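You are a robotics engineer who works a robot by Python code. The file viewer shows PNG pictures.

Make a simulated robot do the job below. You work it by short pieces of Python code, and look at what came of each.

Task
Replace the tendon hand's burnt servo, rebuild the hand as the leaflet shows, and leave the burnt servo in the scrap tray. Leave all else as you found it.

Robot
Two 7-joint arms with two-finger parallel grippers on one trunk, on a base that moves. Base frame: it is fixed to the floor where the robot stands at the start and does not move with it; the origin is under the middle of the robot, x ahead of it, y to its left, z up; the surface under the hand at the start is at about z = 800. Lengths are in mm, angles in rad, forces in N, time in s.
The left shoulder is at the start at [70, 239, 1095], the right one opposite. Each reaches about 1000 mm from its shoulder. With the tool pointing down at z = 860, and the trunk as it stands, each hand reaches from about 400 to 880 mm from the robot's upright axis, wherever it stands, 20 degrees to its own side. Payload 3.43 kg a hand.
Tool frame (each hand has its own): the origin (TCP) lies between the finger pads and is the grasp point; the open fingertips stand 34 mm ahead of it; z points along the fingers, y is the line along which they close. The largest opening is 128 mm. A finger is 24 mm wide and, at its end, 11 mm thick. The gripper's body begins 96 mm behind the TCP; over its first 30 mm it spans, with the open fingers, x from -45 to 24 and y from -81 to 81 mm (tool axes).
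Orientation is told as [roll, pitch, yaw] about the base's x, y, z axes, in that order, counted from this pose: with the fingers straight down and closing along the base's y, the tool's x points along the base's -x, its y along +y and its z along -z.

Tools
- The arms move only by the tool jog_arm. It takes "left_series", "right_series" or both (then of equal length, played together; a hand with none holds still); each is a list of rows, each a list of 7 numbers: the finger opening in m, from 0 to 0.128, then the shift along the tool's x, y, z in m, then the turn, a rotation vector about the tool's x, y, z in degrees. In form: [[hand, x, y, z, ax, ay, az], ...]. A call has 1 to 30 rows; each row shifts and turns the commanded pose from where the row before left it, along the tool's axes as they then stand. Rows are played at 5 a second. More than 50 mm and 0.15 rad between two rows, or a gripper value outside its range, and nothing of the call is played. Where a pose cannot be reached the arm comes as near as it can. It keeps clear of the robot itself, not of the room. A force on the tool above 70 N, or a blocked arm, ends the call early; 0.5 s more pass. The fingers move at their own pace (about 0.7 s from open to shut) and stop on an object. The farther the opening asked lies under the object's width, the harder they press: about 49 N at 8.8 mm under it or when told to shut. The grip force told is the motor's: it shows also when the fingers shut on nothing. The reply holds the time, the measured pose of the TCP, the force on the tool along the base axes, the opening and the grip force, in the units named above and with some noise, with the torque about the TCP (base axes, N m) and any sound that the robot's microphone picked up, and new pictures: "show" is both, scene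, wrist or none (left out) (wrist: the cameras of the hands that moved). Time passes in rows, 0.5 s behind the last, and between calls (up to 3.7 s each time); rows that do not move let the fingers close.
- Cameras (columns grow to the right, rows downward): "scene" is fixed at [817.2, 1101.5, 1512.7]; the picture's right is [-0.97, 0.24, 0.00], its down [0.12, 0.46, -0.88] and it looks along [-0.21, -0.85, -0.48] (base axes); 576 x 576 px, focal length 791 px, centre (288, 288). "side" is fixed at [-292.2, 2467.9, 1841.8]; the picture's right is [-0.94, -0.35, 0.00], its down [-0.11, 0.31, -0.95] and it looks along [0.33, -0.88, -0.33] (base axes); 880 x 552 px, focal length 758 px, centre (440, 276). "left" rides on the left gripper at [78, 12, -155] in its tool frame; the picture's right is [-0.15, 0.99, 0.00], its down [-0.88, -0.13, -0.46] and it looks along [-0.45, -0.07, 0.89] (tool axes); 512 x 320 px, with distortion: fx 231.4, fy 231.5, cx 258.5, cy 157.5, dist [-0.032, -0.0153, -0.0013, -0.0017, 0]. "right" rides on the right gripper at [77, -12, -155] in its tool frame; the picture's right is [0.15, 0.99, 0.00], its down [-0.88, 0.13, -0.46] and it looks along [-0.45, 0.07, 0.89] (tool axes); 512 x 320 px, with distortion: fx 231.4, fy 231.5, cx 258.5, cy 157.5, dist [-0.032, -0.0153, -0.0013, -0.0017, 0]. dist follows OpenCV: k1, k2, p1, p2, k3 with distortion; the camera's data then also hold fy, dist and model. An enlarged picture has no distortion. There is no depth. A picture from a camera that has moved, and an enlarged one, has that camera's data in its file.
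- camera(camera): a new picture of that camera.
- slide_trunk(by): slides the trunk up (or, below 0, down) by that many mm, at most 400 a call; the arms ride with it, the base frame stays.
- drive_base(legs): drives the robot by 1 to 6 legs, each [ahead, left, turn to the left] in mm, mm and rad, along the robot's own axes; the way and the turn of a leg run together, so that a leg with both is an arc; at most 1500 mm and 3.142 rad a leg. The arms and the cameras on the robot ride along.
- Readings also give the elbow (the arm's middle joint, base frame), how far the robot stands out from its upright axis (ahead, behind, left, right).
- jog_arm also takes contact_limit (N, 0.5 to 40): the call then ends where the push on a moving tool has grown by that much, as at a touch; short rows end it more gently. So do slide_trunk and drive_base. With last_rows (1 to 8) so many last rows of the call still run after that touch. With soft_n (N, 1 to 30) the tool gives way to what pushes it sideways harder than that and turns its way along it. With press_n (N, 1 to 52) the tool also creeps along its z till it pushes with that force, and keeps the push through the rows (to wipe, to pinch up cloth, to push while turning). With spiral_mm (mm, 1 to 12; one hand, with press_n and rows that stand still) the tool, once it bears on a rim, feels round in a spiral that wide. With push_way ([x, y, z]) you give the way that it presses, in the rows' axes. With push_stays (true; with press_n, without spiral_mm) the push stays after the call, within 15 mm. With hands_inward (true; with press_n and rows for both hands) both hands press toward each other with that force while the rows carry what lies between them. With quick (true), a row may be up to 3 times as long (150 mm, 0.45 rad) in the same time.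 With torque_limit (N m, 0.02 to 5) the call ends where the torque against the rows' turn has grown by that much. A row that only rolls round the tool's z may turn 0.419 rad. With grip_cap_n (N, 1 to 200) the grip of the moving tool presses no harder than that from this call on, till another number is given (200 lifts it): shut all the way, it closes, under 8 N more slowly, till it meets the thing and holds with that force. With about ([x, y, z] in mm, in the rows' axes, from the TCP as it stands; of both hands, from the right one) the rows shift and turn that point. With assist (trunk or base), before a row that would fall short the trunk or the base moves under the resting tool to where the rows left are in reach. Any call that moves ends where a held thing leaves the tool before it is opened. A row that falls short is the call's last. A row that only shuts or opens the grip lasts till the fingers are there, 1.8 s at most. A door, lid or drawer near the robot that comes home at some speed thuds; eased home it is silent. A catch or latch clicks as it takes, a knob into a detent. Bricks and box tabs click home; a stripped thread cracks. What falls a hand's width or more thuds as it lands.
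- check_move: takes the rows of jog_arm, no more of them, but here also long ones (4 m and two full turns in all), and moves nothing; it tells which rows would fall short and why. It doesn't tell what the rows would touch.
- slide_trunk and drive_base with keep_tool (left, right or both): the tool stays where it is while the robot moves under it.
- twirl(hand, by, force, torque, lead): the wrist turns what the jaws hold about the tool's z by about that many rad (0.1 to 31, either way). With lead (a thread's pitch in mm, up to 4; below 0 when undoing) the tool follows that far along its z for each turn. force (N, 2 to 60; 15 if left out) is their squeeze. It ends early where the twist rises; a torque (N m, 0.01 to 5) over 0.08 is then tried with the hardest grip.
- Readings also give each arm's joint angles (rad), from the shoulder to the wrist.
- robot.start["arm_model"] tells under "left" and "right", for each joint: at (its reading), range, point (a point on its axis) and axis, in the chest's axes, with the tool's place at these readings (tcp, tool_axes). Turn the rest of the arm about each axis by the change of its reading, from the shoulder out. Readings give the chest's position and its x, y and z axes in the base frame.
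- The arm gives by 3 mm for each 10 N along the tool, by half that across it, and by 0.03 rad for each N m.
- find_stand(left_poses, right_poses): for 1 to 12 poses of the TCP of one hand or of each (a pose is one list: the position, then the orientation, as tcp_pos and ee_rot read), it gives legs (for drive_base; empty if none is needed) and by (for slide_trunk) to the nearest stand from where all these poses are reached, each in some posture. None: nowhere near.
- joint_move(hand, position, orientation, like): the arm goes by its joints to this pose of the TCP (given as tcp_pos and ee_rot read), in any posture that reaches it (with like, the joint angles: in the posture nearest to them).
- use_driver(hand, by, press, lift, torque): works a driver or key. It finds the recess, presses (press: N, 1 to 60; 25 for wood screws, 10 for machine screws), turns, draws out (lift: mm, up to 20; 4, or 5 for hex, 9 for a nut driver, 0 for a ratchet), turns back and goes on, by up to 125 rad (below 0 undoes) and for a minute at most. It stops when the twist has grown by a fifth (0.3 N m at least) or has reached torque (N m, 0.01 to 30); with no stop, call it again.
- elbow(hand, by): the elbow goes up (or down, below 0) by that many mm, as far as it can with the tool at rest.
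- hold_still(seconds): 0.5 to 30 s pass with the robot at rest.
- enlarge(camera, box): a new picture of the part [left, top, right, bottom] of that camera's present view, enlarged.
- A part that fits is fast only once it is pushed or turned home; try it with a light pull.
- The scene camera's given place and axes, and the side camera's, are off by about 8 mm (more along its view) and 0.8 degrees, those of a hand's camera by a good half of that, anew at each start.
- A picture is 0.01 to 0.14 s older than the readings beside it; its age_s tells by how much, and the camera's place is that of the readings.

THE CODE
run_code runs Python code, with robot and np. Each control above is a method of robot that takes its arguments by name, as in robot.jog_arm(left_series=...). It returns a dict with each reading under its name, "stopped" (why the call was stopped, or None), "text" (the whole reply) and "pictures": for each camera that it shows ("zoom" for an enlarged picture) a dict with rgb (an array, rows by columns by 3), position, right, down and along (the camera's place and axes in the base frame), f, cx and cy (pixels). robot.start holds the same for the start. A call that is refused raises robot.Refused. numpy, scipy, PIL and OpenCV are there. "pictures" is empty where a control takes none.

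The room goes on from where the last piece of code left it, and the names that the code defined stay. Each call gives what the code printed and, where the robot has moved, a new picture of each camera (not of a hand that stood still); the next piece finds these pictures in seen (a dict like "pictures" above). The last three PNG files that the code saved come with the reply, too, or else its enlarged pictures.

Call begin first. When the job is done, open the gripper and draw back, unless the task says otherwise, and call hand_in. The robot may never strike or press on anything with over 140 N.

Request:
begin()

```text
The code runs in /workdir/runs/start0.
t: 0.0
left_tcp_pos: [475.6, 397.9, 1017.1]
left_ee_rot: [-0.001, 0.002, 0.0]
left_contact_force: [0.0, -0.3, -0.1]
left_wrist_torque: [0.03, -0.02, -0.03]
left_finger_gap: 128.0
left_finger_force: 0.1
left_joint angles: [1.548, 1.159, -1.052, 2.051, 1.803, -2.011, 0.941]
left_elbow: [268.2, 620.6, 1105.1]
right_tcp_pos: [672.1, -19.0, 998.9]
right_ee_rot: [-0.001, 0.001, -0.002]
right_contact_force: [0.0, 0.2, 0.0]
right_wrist_torque: [0.01, -0.01, -0.03]
right_finger_gap: 127.9
right_finger_force: 0.1
right_joint angles: [1.691, 0.208, -1.367, 1.297, -1.52, 1.82, -2.035]
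right_elbow: [491.9, -298.2, 1150.6]
trunk travel left (down, up): [-575.0, 365.0]
robot x, y, heading: [0.1, 1.3, -0.002]
stands out: [724.0, 299.0, 704.0, 374.0]
chest position: [5.5, 1.0, 1092.9]
chest axes: [[1.0, 0.0, -0.0042], [0.0, 1.0, -0.0016], [0.0042, 0.0016, 1.0]]
at 0 s; pictures: scene, right, left, side
```

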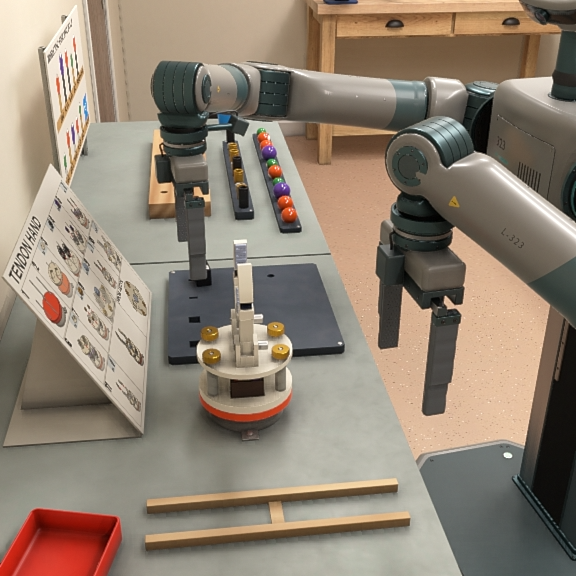

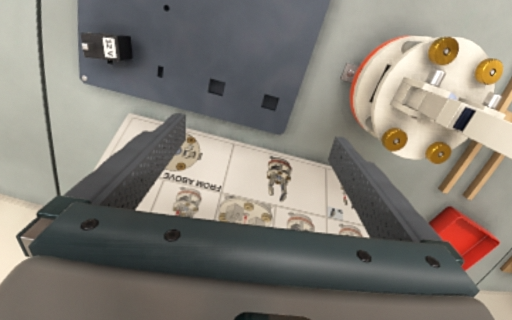

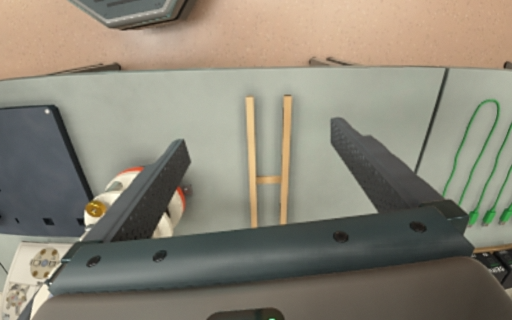

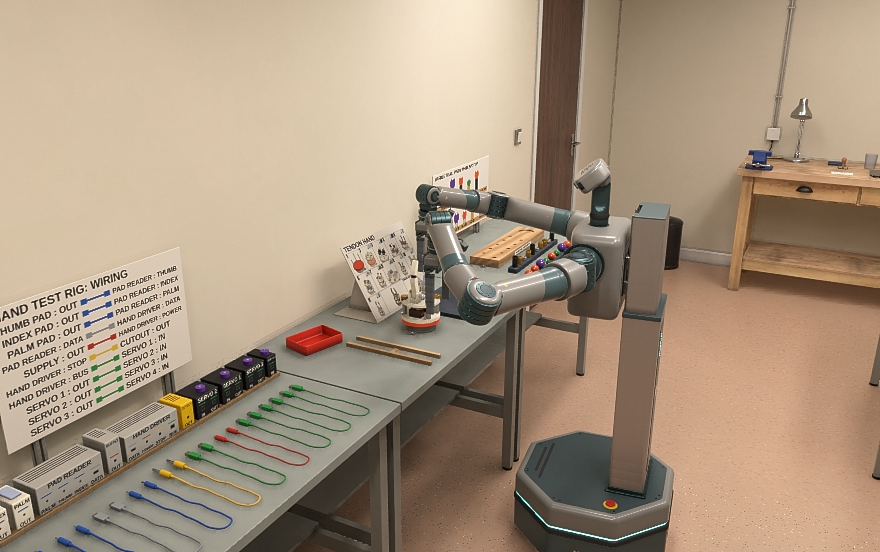

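```python
print(robot.start.keys())
print(robot.start["arm_model"])
from PIL import Image
def sv(p,name):
    Image.fromarray(p['rgb']).save(name)
r=robot.enlarge(camera='scene',box=[0,150,170,450]); sv(r['pictures']['zoom'],'a.png')
print({k:v for k,v in r['pictures']['zoom'].items() if k!='rgb'}, r['pictures']['zoom']['rgb'].shape)
r=robot.enlarge(camera='scene',box=[150,230,360,450]); sv(r['pictures']['zoom'],'b.png')
r=robot.enlarge(camera='side',box=[330,210,450,340]); sv(r['pictures']['zoom'],'c.png')
```

```text
dict_keys(['stopped', 'text', 't', 'left_tcp_pos', 'left_ee_rot', 'left_contact_force', 'left_wrist_torque', 'left_finger_gap', 'left_finger_force', 'left_joint angles', 'left_elbow', 'right_tcp_pos', 'right_ee_rot', 'right_contact_force', 'right_wrist_torque', 'right_finger_gap', 'right_finger_force', 'right_joint angles', 'right_elbow', 'trunk travel left (down, up)', 'robot x, y, heading', 'stands out', 'chest position', 'chest axes', 'pictures', 'arm_model'])
{'left': {'at': [1.54741, 1.15855, -1.05261, 2.05076, 1.8038, -2.01079, 0.94161], 'range': [[-1.15192, 2.96706], [-0.40143, 2.56563], [-2.56563, 2.56563], [0.03491, 2.51327], [-2.86234, 2.86234], [-2.00713, 2.00713], [-3.00197, 3.00197]], 'point': [[65.4, 161.6, 0.9], [65.4, 237.7, 1.0], [116.9, 355.5, 0.2], [263.3, 618.8, 14.0], [344.1, 561.2, 67.1], [465.2, 393.6, 165.1], [465.7, 393.7, 110.1]], 'axis': [[0.0, -1.0, -0.0016], [0.0193, -0.0016, 0.9998], [-0.4006, -0.9163, 0.0063], [0.437, -0.1971, -0.8776], [-0.5294, 0.7324, -0.4281], [-0.8084, -0.5886, -0.0073], [-0.0073, -0.0024, 1.0]], 'slides': [False, False, False, False, False, False, False], 'tcp': [467.0, 394.2, -70.9], 'tool_axes': [[-1.0, -0.0001, -0.0073], [-0.0001, 1.0, 0.0024], [0.0073, 0.0024, -1.0]]}, 'right': {'at': [1.69175, 0.20857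, -1.36642, 1.29643, -1.51966, 1.8209, -2.03453], 'range': [[-1.15192, 2.96706], [-0.40143, 2.56563], [-2.56563, 2.56563], [0.03491, 2.51327], [-2.86234, 2.86234], [-2.00713, 2.00713], [-3.00197, 3.00197]], 'point': [[65.4, -165.0, 0.4], [65.4, -241.2, 0.3], [190.2, -267.8, 15.9], [487.0, -298.7, 59.8], [562.5, -220.4, 88.9], [661.4, -22.3, 146.7], [661.9, -22.2, 91.7]], 'axis': [[0.0, -1.0, -0.0016], [0.1247, 0.0016, -0.9922], [0.9707, -0.2072, 0.1217], [-0.1638, -0.2001, 0.966], [0.4322, 0.8657, 0.2526], [-0.894, 0.4481, -0.0059], [0.0076, 0.0021, -1.0]], 'slides': [False, False, False, False, False, False, False], 'tcp': [663.2, -21.8, -89.3], 'tool_axes': [[-1.0, 0.0009, -0.0076], [0.0009, 1.0, 0.0021], [0.0076, 0.0021, -1.0]]}}
{'position': array([ 817.2, 1101.5, 1512.7]), 'right': array([-0.97  ,  0.2433,  0.    ]), 'down': array([ 0.1157,  0.4614, -0.8796]), 'along': array([-0.214 , -0.8532, -0.4757]), 'f': 1519.2, 'cx': 553.0, 'cy': 265.0, 'age_s': 0.097} (576, 576, 3)
at 0 s; pictures: a.png, b.png, c.png
```

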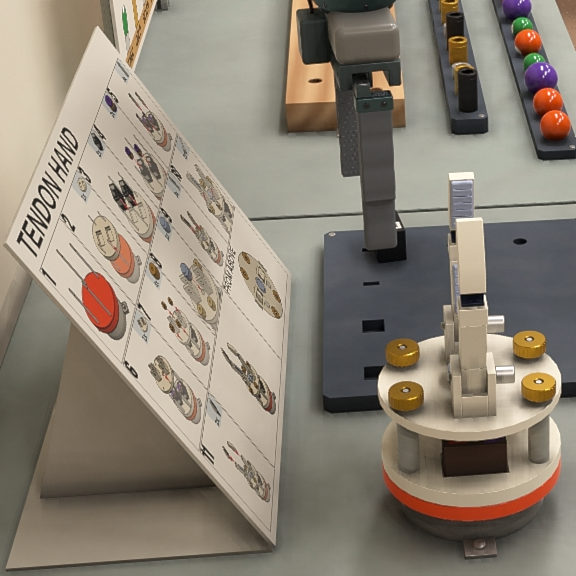

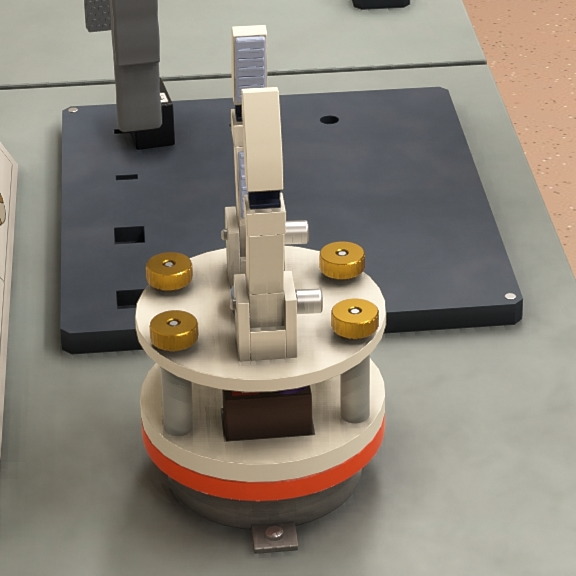

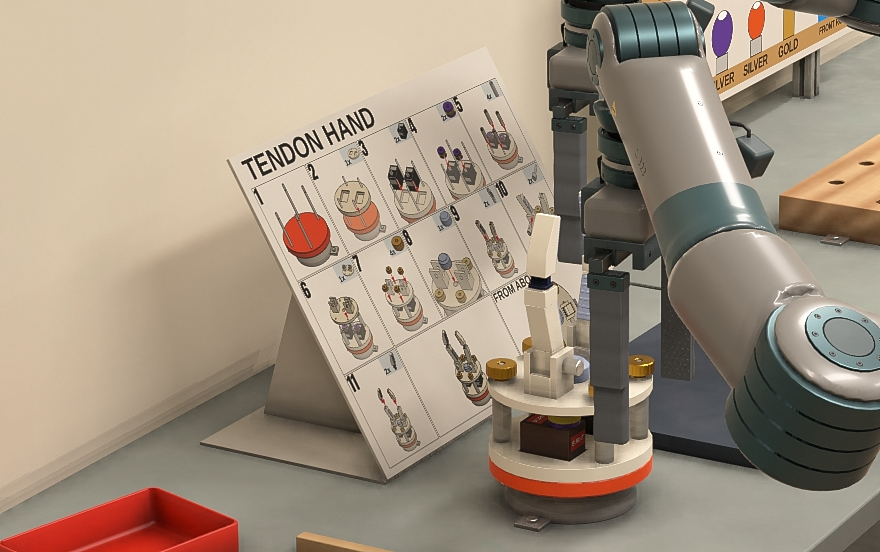

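```python
import cv2, json
from scipy.spatial.transform import Rotation as Rot
R0=np.diag([-1.,1,-1])
def rpy2R(r): return Rot.from_euler('xyz',r).as_matrix()@R0
def R2rpy(R): return Rot.from_matrix(R@R0).as_euler('xyz')
def ray(p,u,v):
    if 'dist' in p and p['dist'] is not None:
        K=np.array([[p['f'],0,p['cx']],[0,p.get('fy',p['f']),p['cy']],[0,0,1.]])
        x,y=cv2.undistortPoints(np.array([[[u,v]]],float),K,np.array(p['dist'],float))[0,0]
    else:
        x=(u-p['cx'])/p['f'];y=(v-p['cy'])/p['f']
    d=np.array(p['along'])+x*np.array(p['right'])+y*np.array(p['down'])
    return np.array(p['position'],float),d/np.linalg.norm(d)
def onz(p,u,v,z):
    o,d=ray(p,u,v); return o+d*(z-o[2])/d[2]
def proj(p,X):
    X=np.array(X,float)-p['position']
    c=np.array([X@p['right'],X@p['down'],X@p['along']])
    if 'dist' in p and p['dist'] is not None:
        K=np.array([[p['f'],0,p['cx']],[0,p.get('fy',p['f']),p['cy']],[0,0,1.]])
        return cv2.projectPoints(c.reshape(1,3),np.zeros(3),np.zeros(3),K,np.array(p['dist'],float))[0].ravel()
    return np.array([p['cx']+p['f']*c[0]/c[2],p['cy']+p['f']*c[1]/c[2]])
def tri(obs):
    A=np.zeros((3,3));b=np.zeros(3);rs=[]
    for p,u,v in obs:
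        o,d=ray(p,u,v);M=np.eye(3)-np.outer(d,d);A+=M;b+=M@o;rs.append((o,M))
    X=np.linalg.solve(A,b)
    return X,[round(float(np.linalg.norm(M@(X-o))),2) for o,M in rs]
np.set_printoptions(precision=2,suppress=True,linewidth=150)
P=robot.start['pictures']
for k in P: print(k,{a:b for a,b in P[k].items() if a!='rgb'})
s,rr,ll,sd=P['scene'],P['right'],P['left'],P['side']
print('nut',tri([(s,275,327),(rr,444,50)]), tri([(s,209,332),(rr,394,140)]),tri([(s,211,355),(rr,438,153)]),tri([(s,280,351),(rr,489,71)]))
for n,(u,v) in dict(leafbl=(143,436),leafbr=(152,290),mat1=(168,362),mat2=(344,350),mat3=(316,263),mat4=(169,272),tray=(70,550),rack1=(146,508),rack2=(398,487),rack3=(146,545),rack4=(410,521),foot=(250,436)).items():
    print(n,onz(s,u,v,800))
```

```text
scene {'position': array([ 817.2, 1101.5, 1512.7]), 'right': array([-0.97,  0.24,  0.  ]), 'down': array([ 0.12,  0.46, -0.88]), 'along': array([-0.21, -0.85, -0.48]), 'f': 791.3, 'cx': 288.0, 'cy': 288.0, 'age_s': 0.097}
right {'position': array([ 593.6,  -29. , 1155.4]), 'right': array([-0.14,  0.99, -0.  ]), 'down': array([0.88, 0.13, 0.46]), 'along': array([ 0.45,  0.07, -0.89]), 'f': 231.4, 'cx': 258.5, 'cy': 157.5, 'fy': 231.5, 'dist': array([-0.03, -0.02, -0.  , -0.  ,  0.  ]), 'model': 'radial', 'age_s': 0.026}
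left {'position': array([ 399. ,  409.1, 1173.9]), 'right': array([0.15, 0.99, 0.  ]), 'down': array([ 0.88, -0.13,  0.46]), 'along': array([ 0.45, -0.07, -0.89]), 'f': 231.4, 'cx': 258.5, 'cy': 157.5, 'fy': 231.5, 'dist': array([-0.03, -0.02, -0.  , -0.  ,  0.  ]), 'model': 'radial', 'age_s': 0.04}
side {'position': array([-292.2, 2467.9, 1841.8]), 'right': array([-0.94, -0.35,  0.  ]), 'down': array([-0.11,  0.31, -0.95]), 'along': array([ 0.33, -0.88, -0.33]), 'f': 758.3, 'cx': 440.0, 'cy': 276.0, 'age_s': 0.09}
nut (array([584.68, 145.35, 919.18]), [12.05, 12.05]) (array([681.36, 136.79, 915.5 ]), [10.53, 10.53]) (array([688.53, 197.37, 916.13]), [10.21, 10.21]) (array([592.35, 206.4 , 917.28]), [11.66, 11.66])
leafbl [800.93 198.14 800.  ]
leafbr [ 747.12 -231.45  800.  ]
mat1 [745.57  19.66 800.  ]
mat2 [459.19  54.82 800.  ]
mat3 [ 416.26 -265.58  800.  ]
mat4 [ 707.53 -297.89  800.  ]
tray [902.27 388.31 800.  ]
rack1 [809.52 340.98 800.  ]
rack2 [490.21 382.22 800.  ]
rack3 [815.   402.25 800.  ]
rack4 [497.58 442.03 800.  ]
foot [654.92 234.76 800.  ]
at 0 s; pictures: none, as the robot has not moved
```

```python
S=dict(robot.start)
GAP={'left':128.,'right':128.}
def upd(r):
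    for k,v in r.items():
        if k not in('pictures','text'): S[k]=v
    return r
def pos(h): return np.array(S[h+'_tcp_pos'],float)
def rot(h): return rpy2R(S[h+'_ee_rot'])
def brief(h,r=None):
    print(h,'p',pos(h),'rpy',np.round(S[h+'_ee_rot'],3).tolist(),'F',S[h+'_contact_force'],'T',S[h+'_wrist_torque'],'gap',S[h+'_finger_gap'],'gf',S[h+'_finger_force'],'stop',S.get('stopped'))
def mkrows(p0,Ra,p1,Rb,gap,step=40.,astep=0.12,n=None):
    rv=Rot.from_matrix(Ra.T@Rb).as_rotvec()
    if n is None: n=max(1,int(np.ceil(np.linalg.norm(p1-p0)/step)),int(np.ceil(np.linalg.norm(rv)/astep)))
    rows=[];R=Ra.copy();dR=Rot.from_rotvec(rv/n).as_matrix()
    for i in range(n):
        d=R.T@((p1-p0)/n)/1000
        rows.append([gap/1000,*d.tolist(),*np.degrees(rv/n).tolist()]);R=R@dR
    return rows
def jog(h,rows,**kw):
    r=robot.jog_arm(**{h+'_series':rows},**kw); upd(r); return r
def goto(h,p=None,R=None,gap=None,step=40.,astep=0.12,quiet=False,**kw):
    if gap is not None: GAP[h]=gap
    p=pos(h) if p is None else np.array(p,float)
    R=rot(h) if R is None else (rpy2R(R) if np.array(R).shape==(3,) else np.array(R))
    rows=mkrows(pos(h),rot(h),p,R,GAP[h],step,astep)
    while rows:
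        r=jog(h,rows[:30],**kw); rows=rows[30:]
        if r['stopped']: print('STOP',r['stopped']);break
    if not quiet: brief(h)
    return r
def chk(h,p,R):
    R=rpy2R(R) if np.array(R).shape==(3,) else np.array(R)
    rows=mkrows(pos(h),rot(h),np.array(p,float),R,GAP[h],100,0.3)
    r=robot.check_move(**{h+'_series':rows}); print(r['text']); return r
PIC={}
def zoom(cam,box,name=None):
    p=robot.enlarge(camera=cam,box=[int(b) for b in box])['pictures']['zoom']
    if name: sv(p,name+'.png'); PIC[name]=p
    return p
def cam(c,name=None):
    p=robot.camera(camera=c)['pictures'][c]
    if name: sv(p,name+'.png'); PIC[name]=p
    return p
chk('right',[690,-30,1080],[0,-0.75,0])
```

```text
every row is in reach
at 0 s; pictures: scene, side
```

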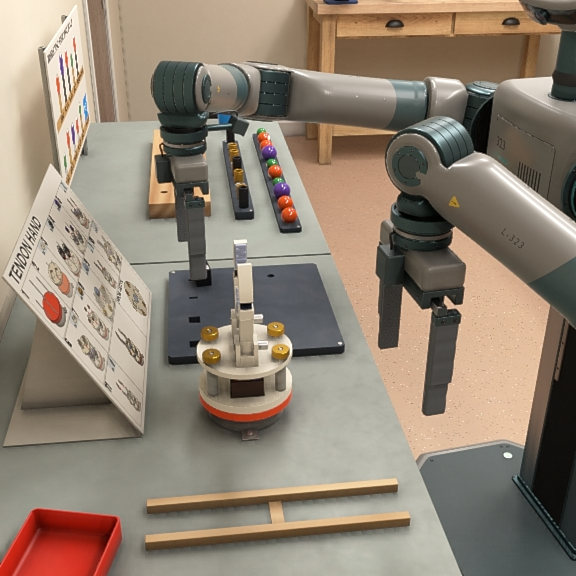

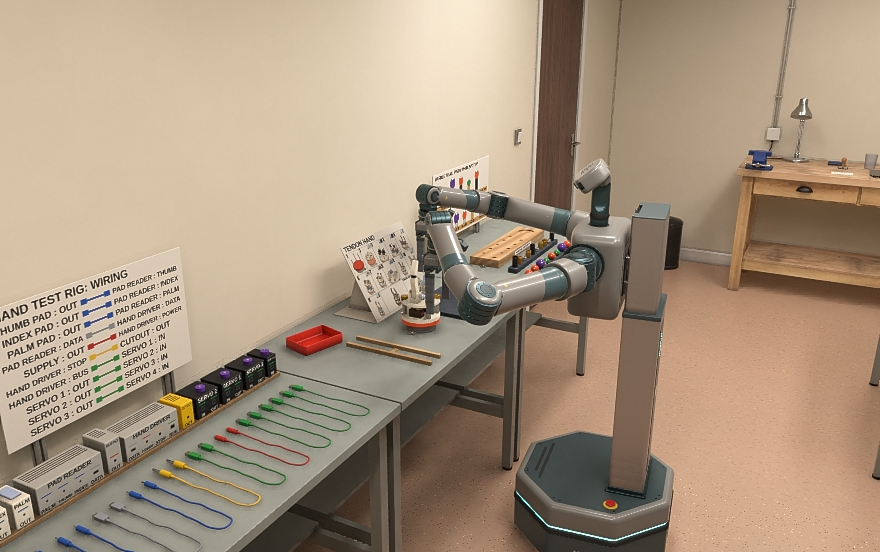

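```python
goto('right',[720,-20,1110],[0,-1.0,0])
```

```text
right p [ 718.9  -22.2 1111.3] rpy [-0.001, -0.998, 0.003] F [0.2, 0.2, -0.3] T [-0.02, 0.04, 0.0] gap 127.9 gf 0.0 stop None
at 3 s; pictures: scene, right, side
```

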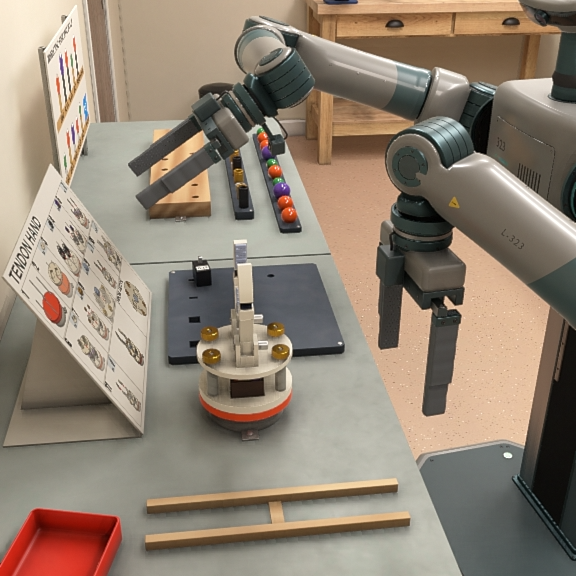

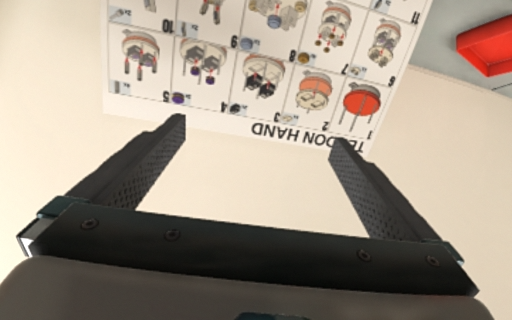

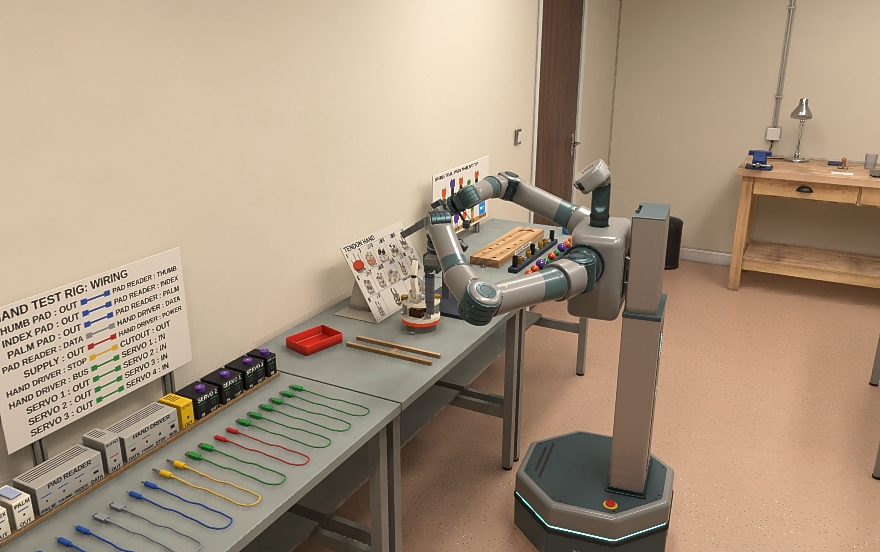

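```python
def zr(c,box,name):
    p=zoom(c,box); PIC[name]=p
    Image.fromarray(p['rgb'][::-1,::-1]).resize((p['rgb'].shape[1]*2,p['rgb'].shape[0]*2),Image.LANCZOS).save(name+'.png'); return p
zr('right',[270,55,400,140],'a');zr('right',[165,35,295,120],'b');zr('right',[100,20,230,105],'c')
print(PIC['a']['rgb'].shape)
```

```text
(320, 512, 3)
at 3 s; pictures: a.png, b.png, c.png
```

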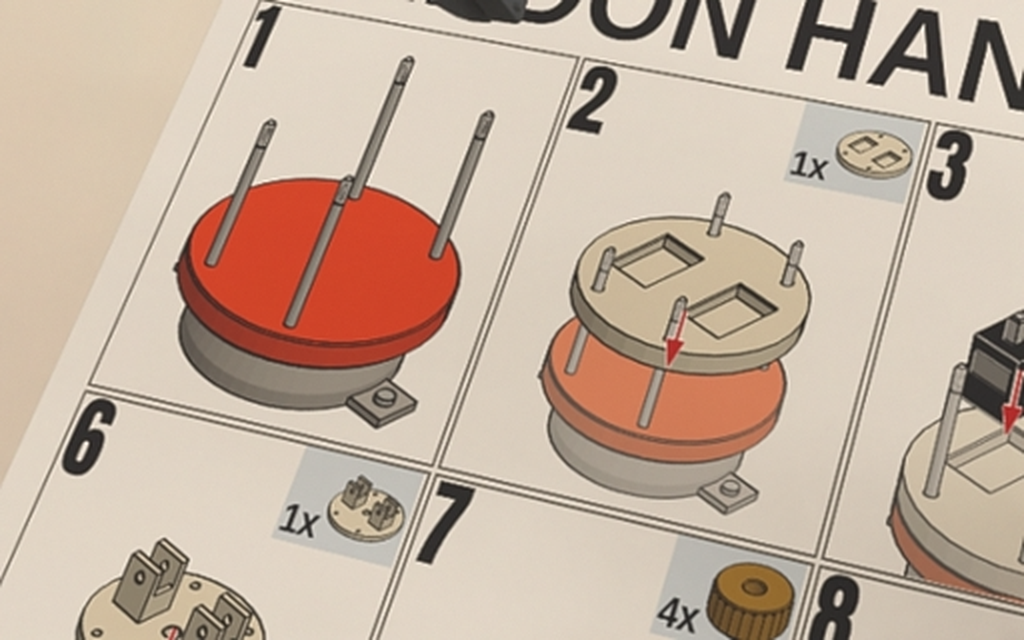

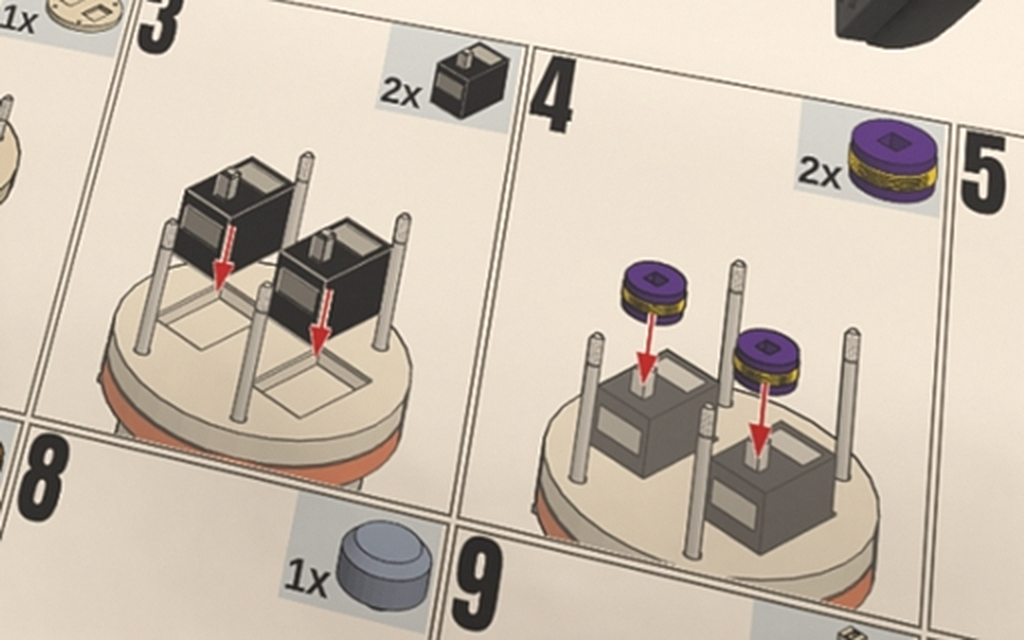

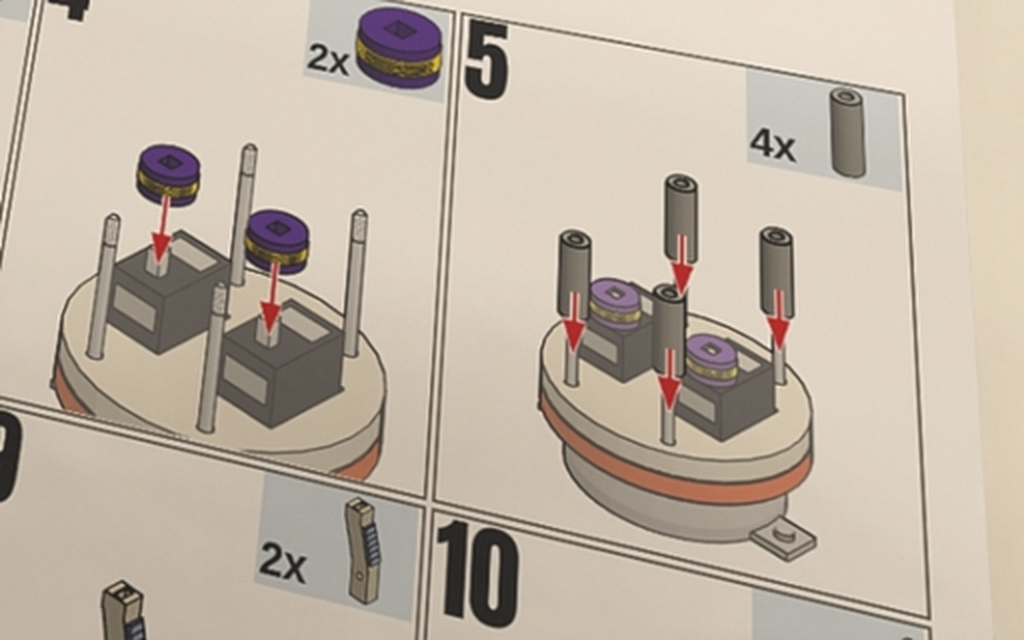

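```python
goto('right',[720,-20,1030],[0,-0.85,0])
```

```text
right p [ 718.1  -20.1 1029.5] rpy [-0.005, -0.853, 0.0] F [-0.8, 0.4, 0.0] T [-0.01, -0.03, 0.0] gap 127.9 gf 0.1 stop None
at 4 s; pictures: scene, right, side
```

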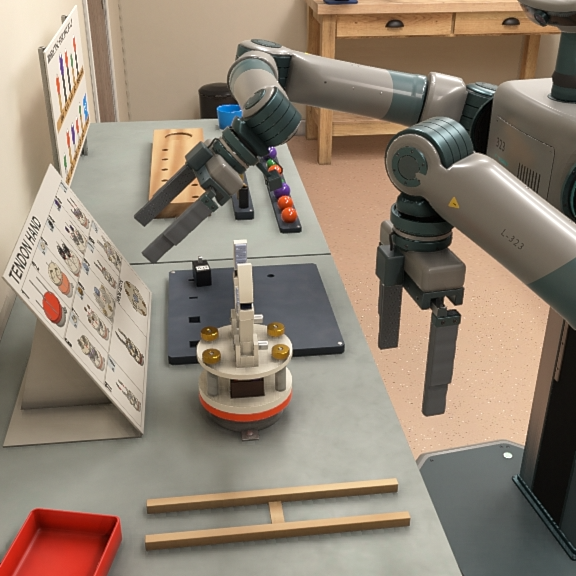

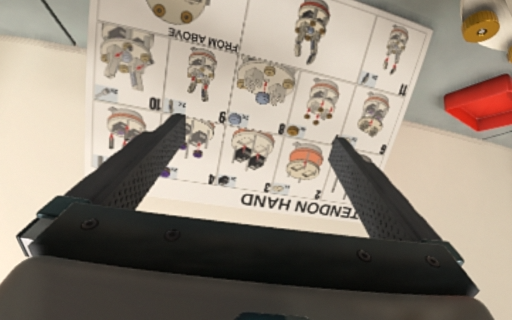

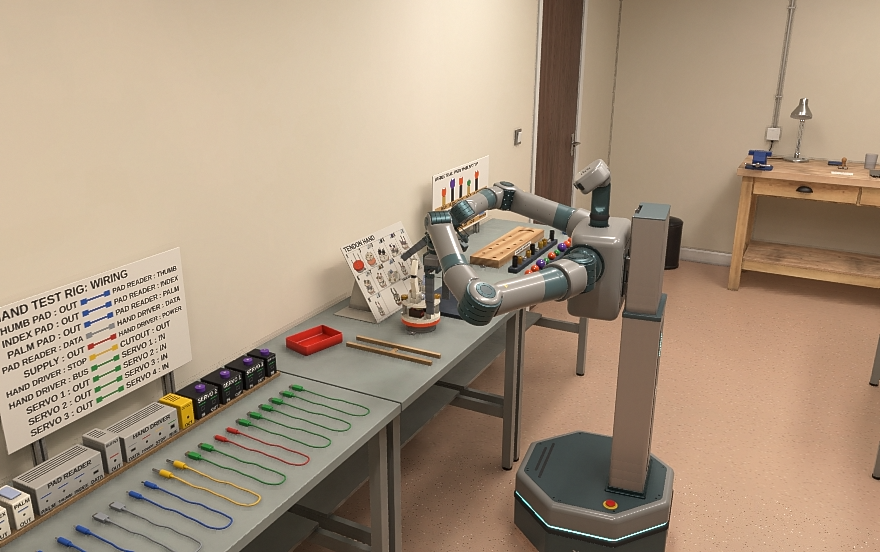

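```python
zr('right',[280,70,410,150],'a');zr('right',[170,45,300,130],'b');zr('right',[80,20,220,115],'c')
```

```text
at 4 s; pictures: a.png, b.png, c.png
```

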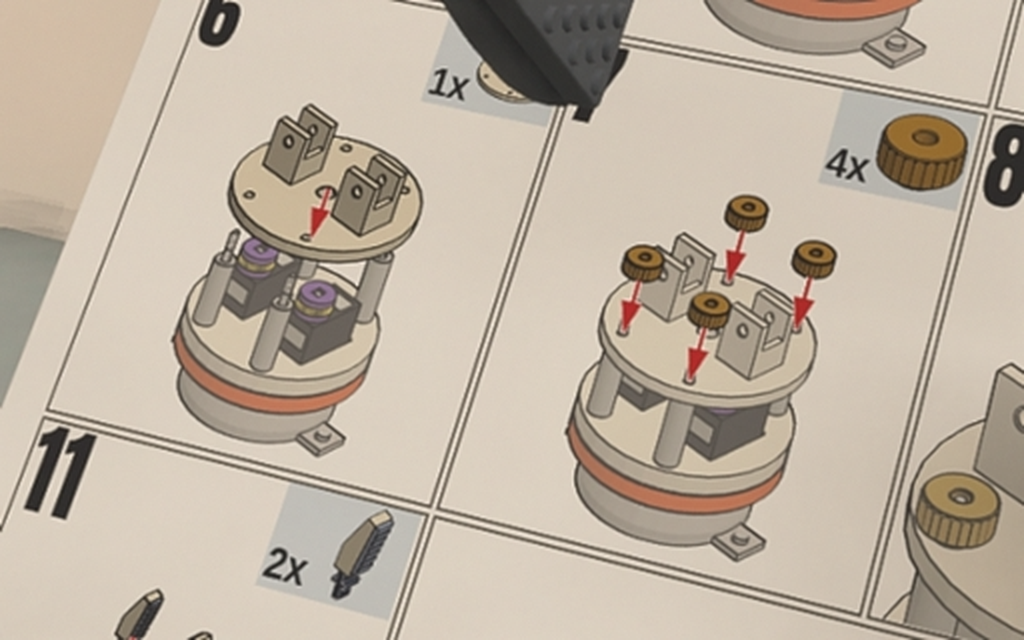

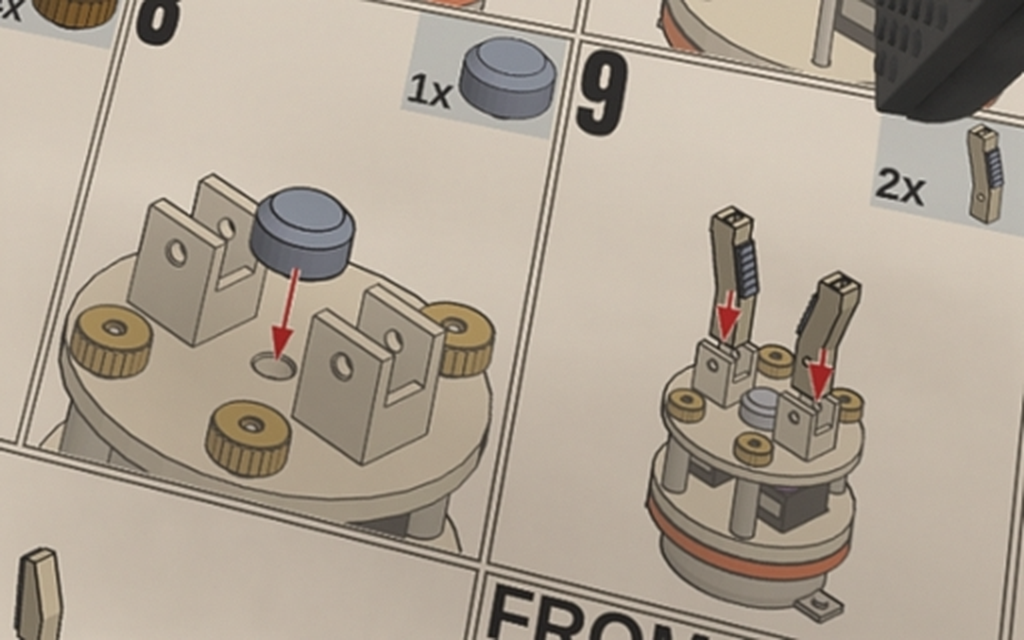

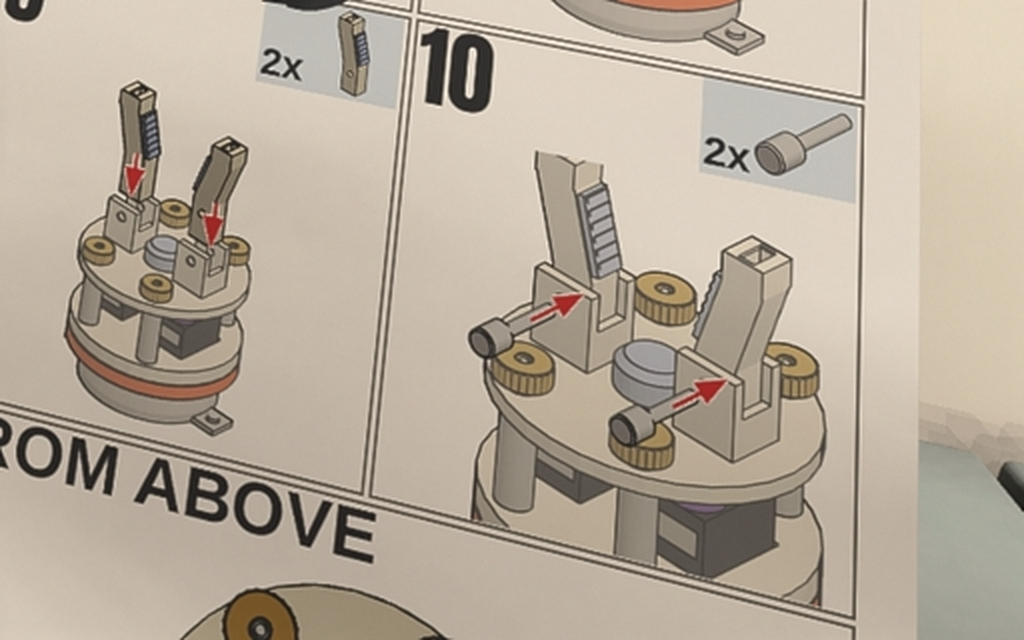

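```python
zr('right',[335,10,445,95],'a');zr('right',[260,0,360,70],'b');zr('right',[120,0,240,60],'c')
```

```text
at 4 s; pictures: a.png, b.png, c.png
```

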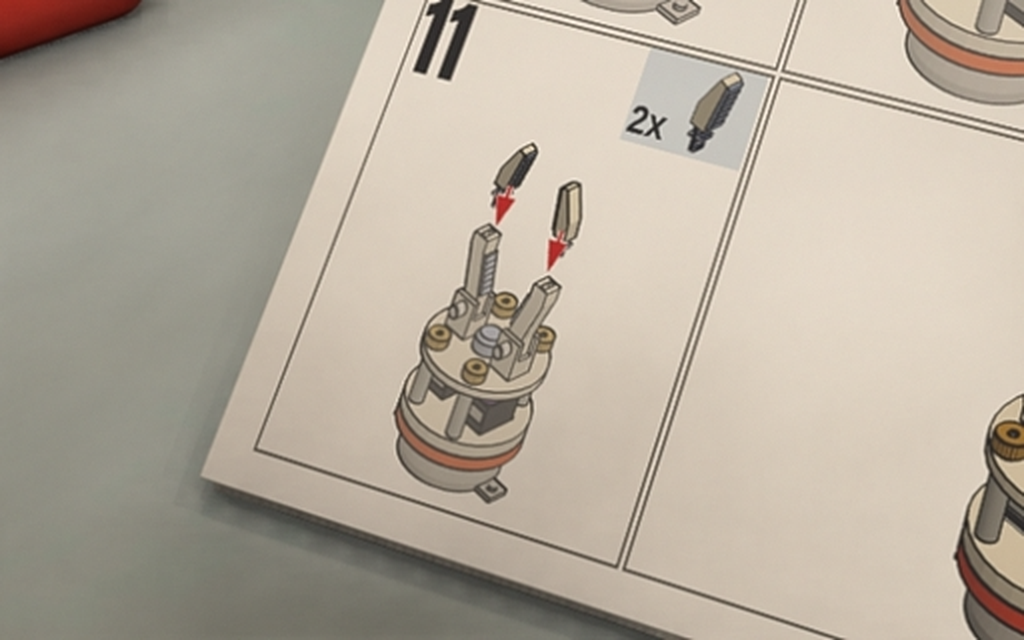

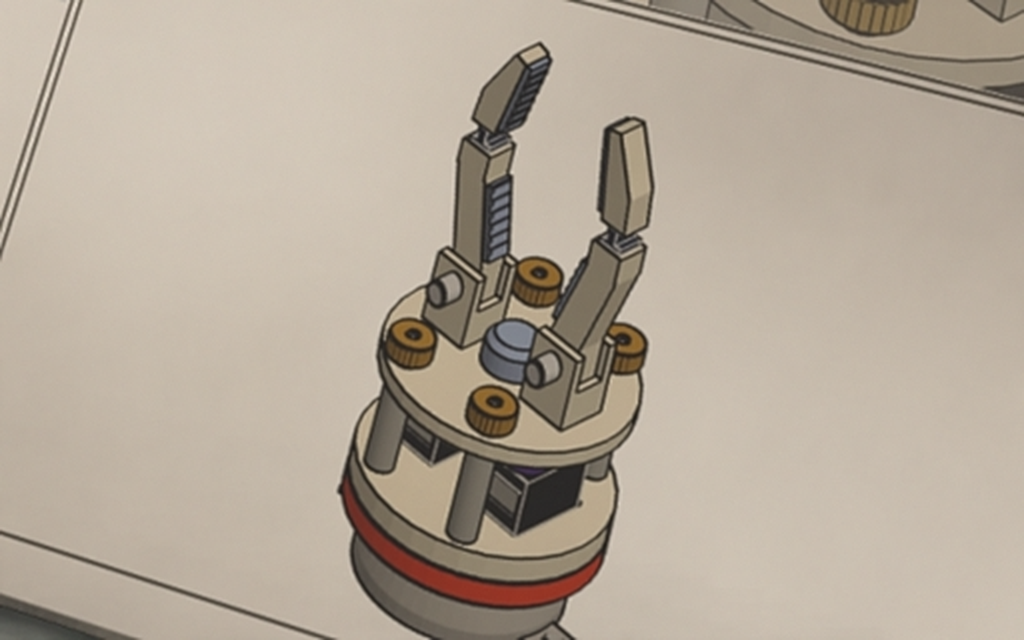

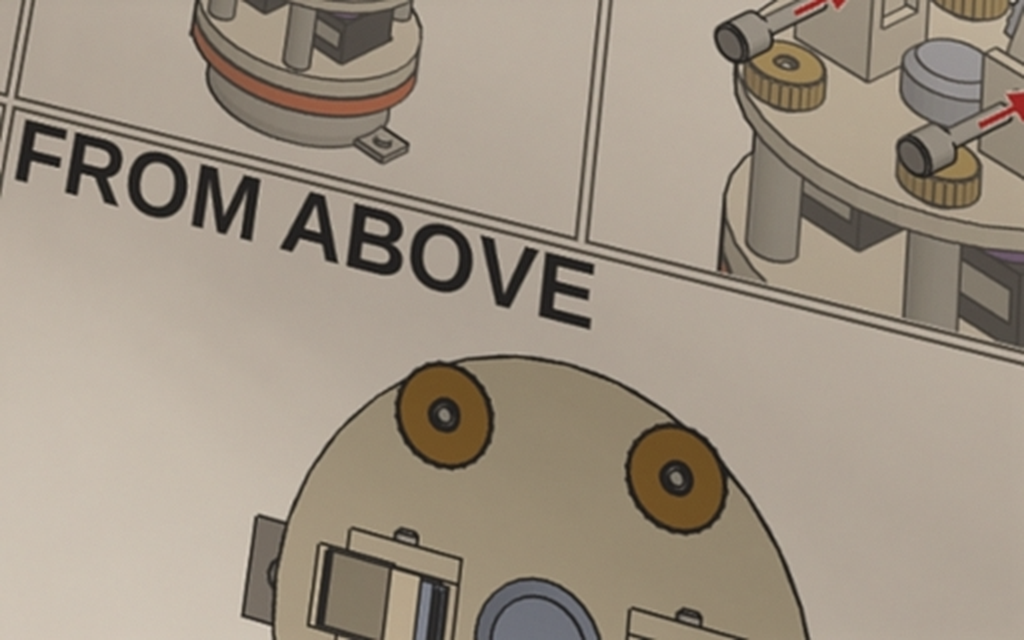

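```python
goto('right',[690,-60,1000],[0,-0.5,0])
```

```text
right p [ 692.2  -58.2 1000.7] rpy [0.009, -0.496, -0.006] F [0.8, -0.6, 0.1] T [-0.01, 0.01, -0.01] gap 127.9 gf 0.1 stop None
at 5 s; pictures: scene, right, side
```

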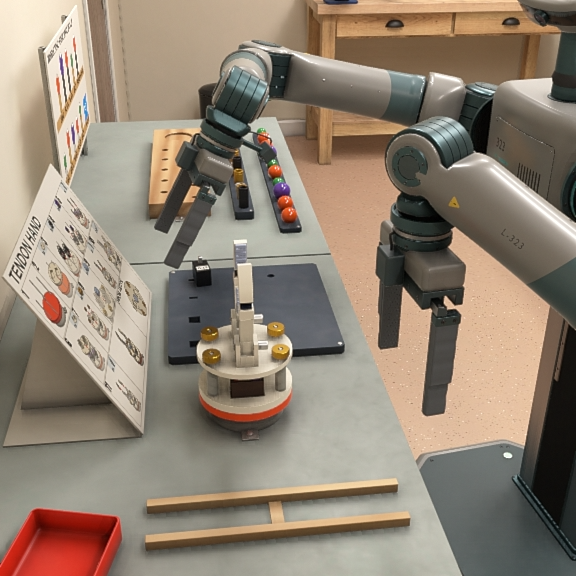

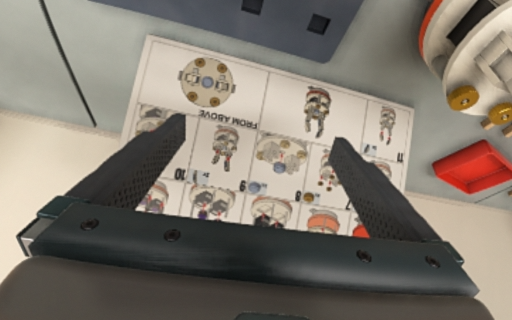

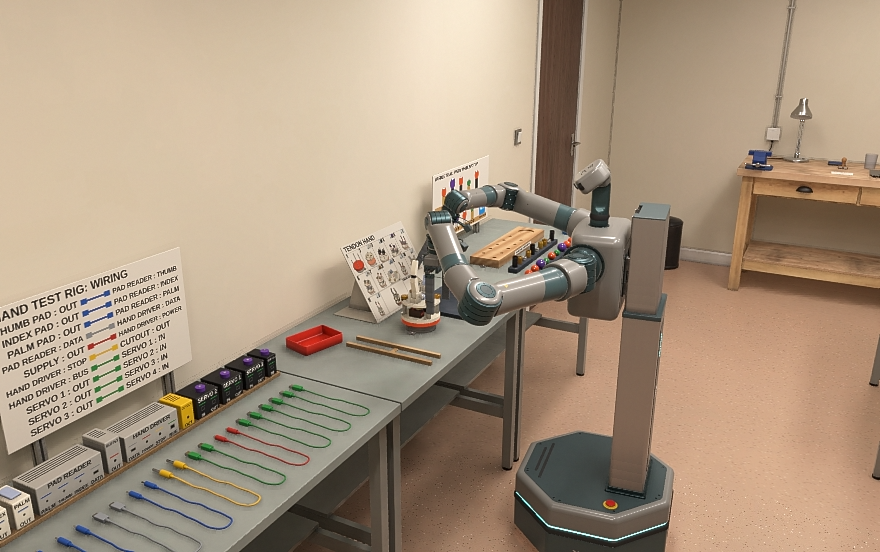

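```python
zr('right',[160,50,255,115],'a')
goto('right',[640,-130,1030],[0,-0.2,0])
cam('right','b')
```

```text
right p [ 639.4 -128.1 1027.3] rpy [-0.003, -0.207, 0.007] F [0.9, -1.1, 0.0] T [0.01, -0.01, -0.02] gap 127.9 gf 0.0 stop None
at 7 s; pictures: scene, right, side, a.png, b.png
```

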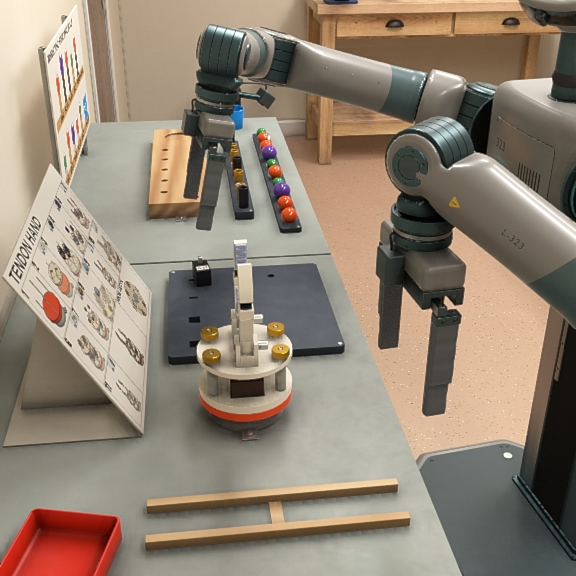

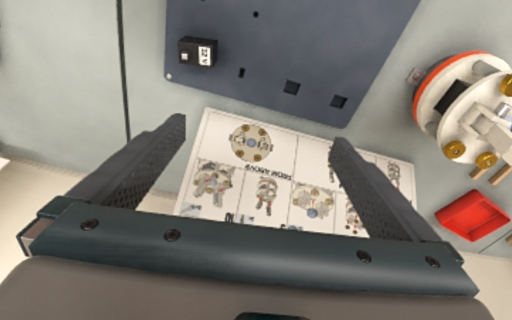

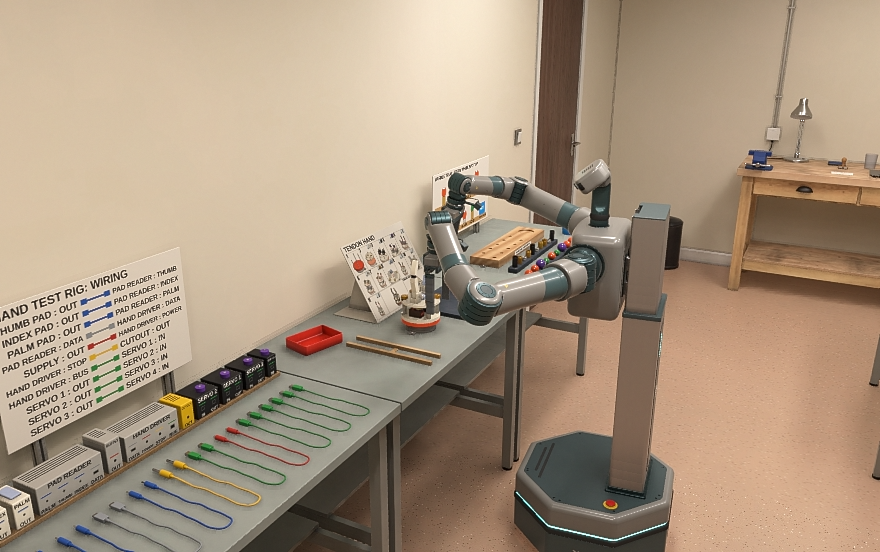

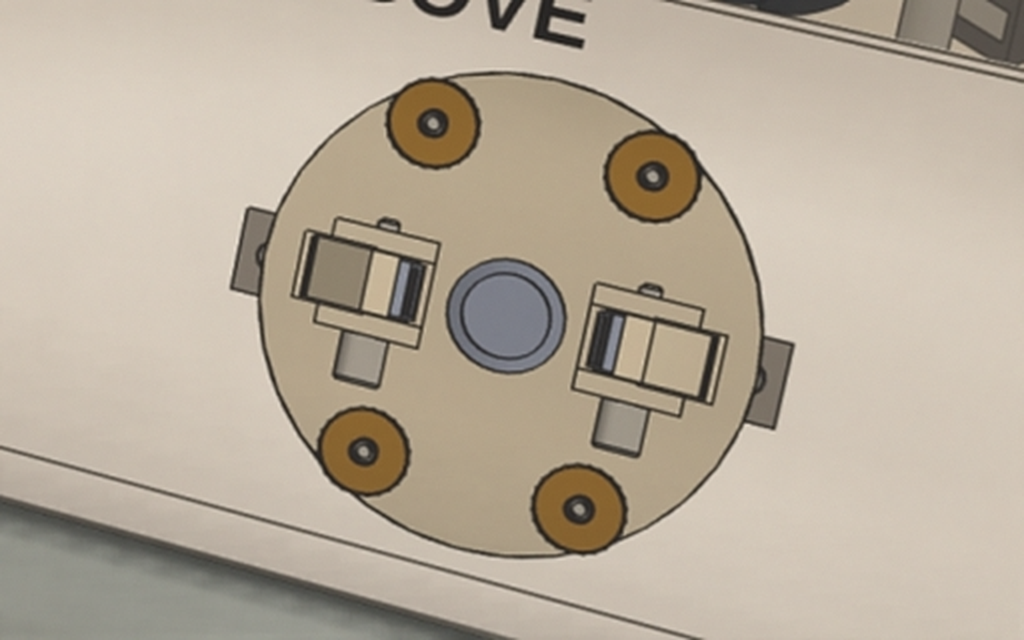

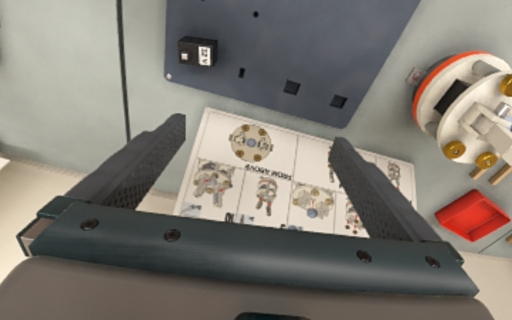

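```python
goto('right',[560,-110,1030],[0,0.15,0])
cam('right','m1')
zr('right',[150,0,450,190],'a')
```

```text
right p [ 558.7 -113.  1032.4] rpy [-0.004, 0.152, -0.002] F [0.8, 0.7, 0.7] T [0.0, 0.0, 0.0] gap 127.9 gf 0.0 stop None
at 9 s; pictures: scene, right, side, m1.png, a.png
```

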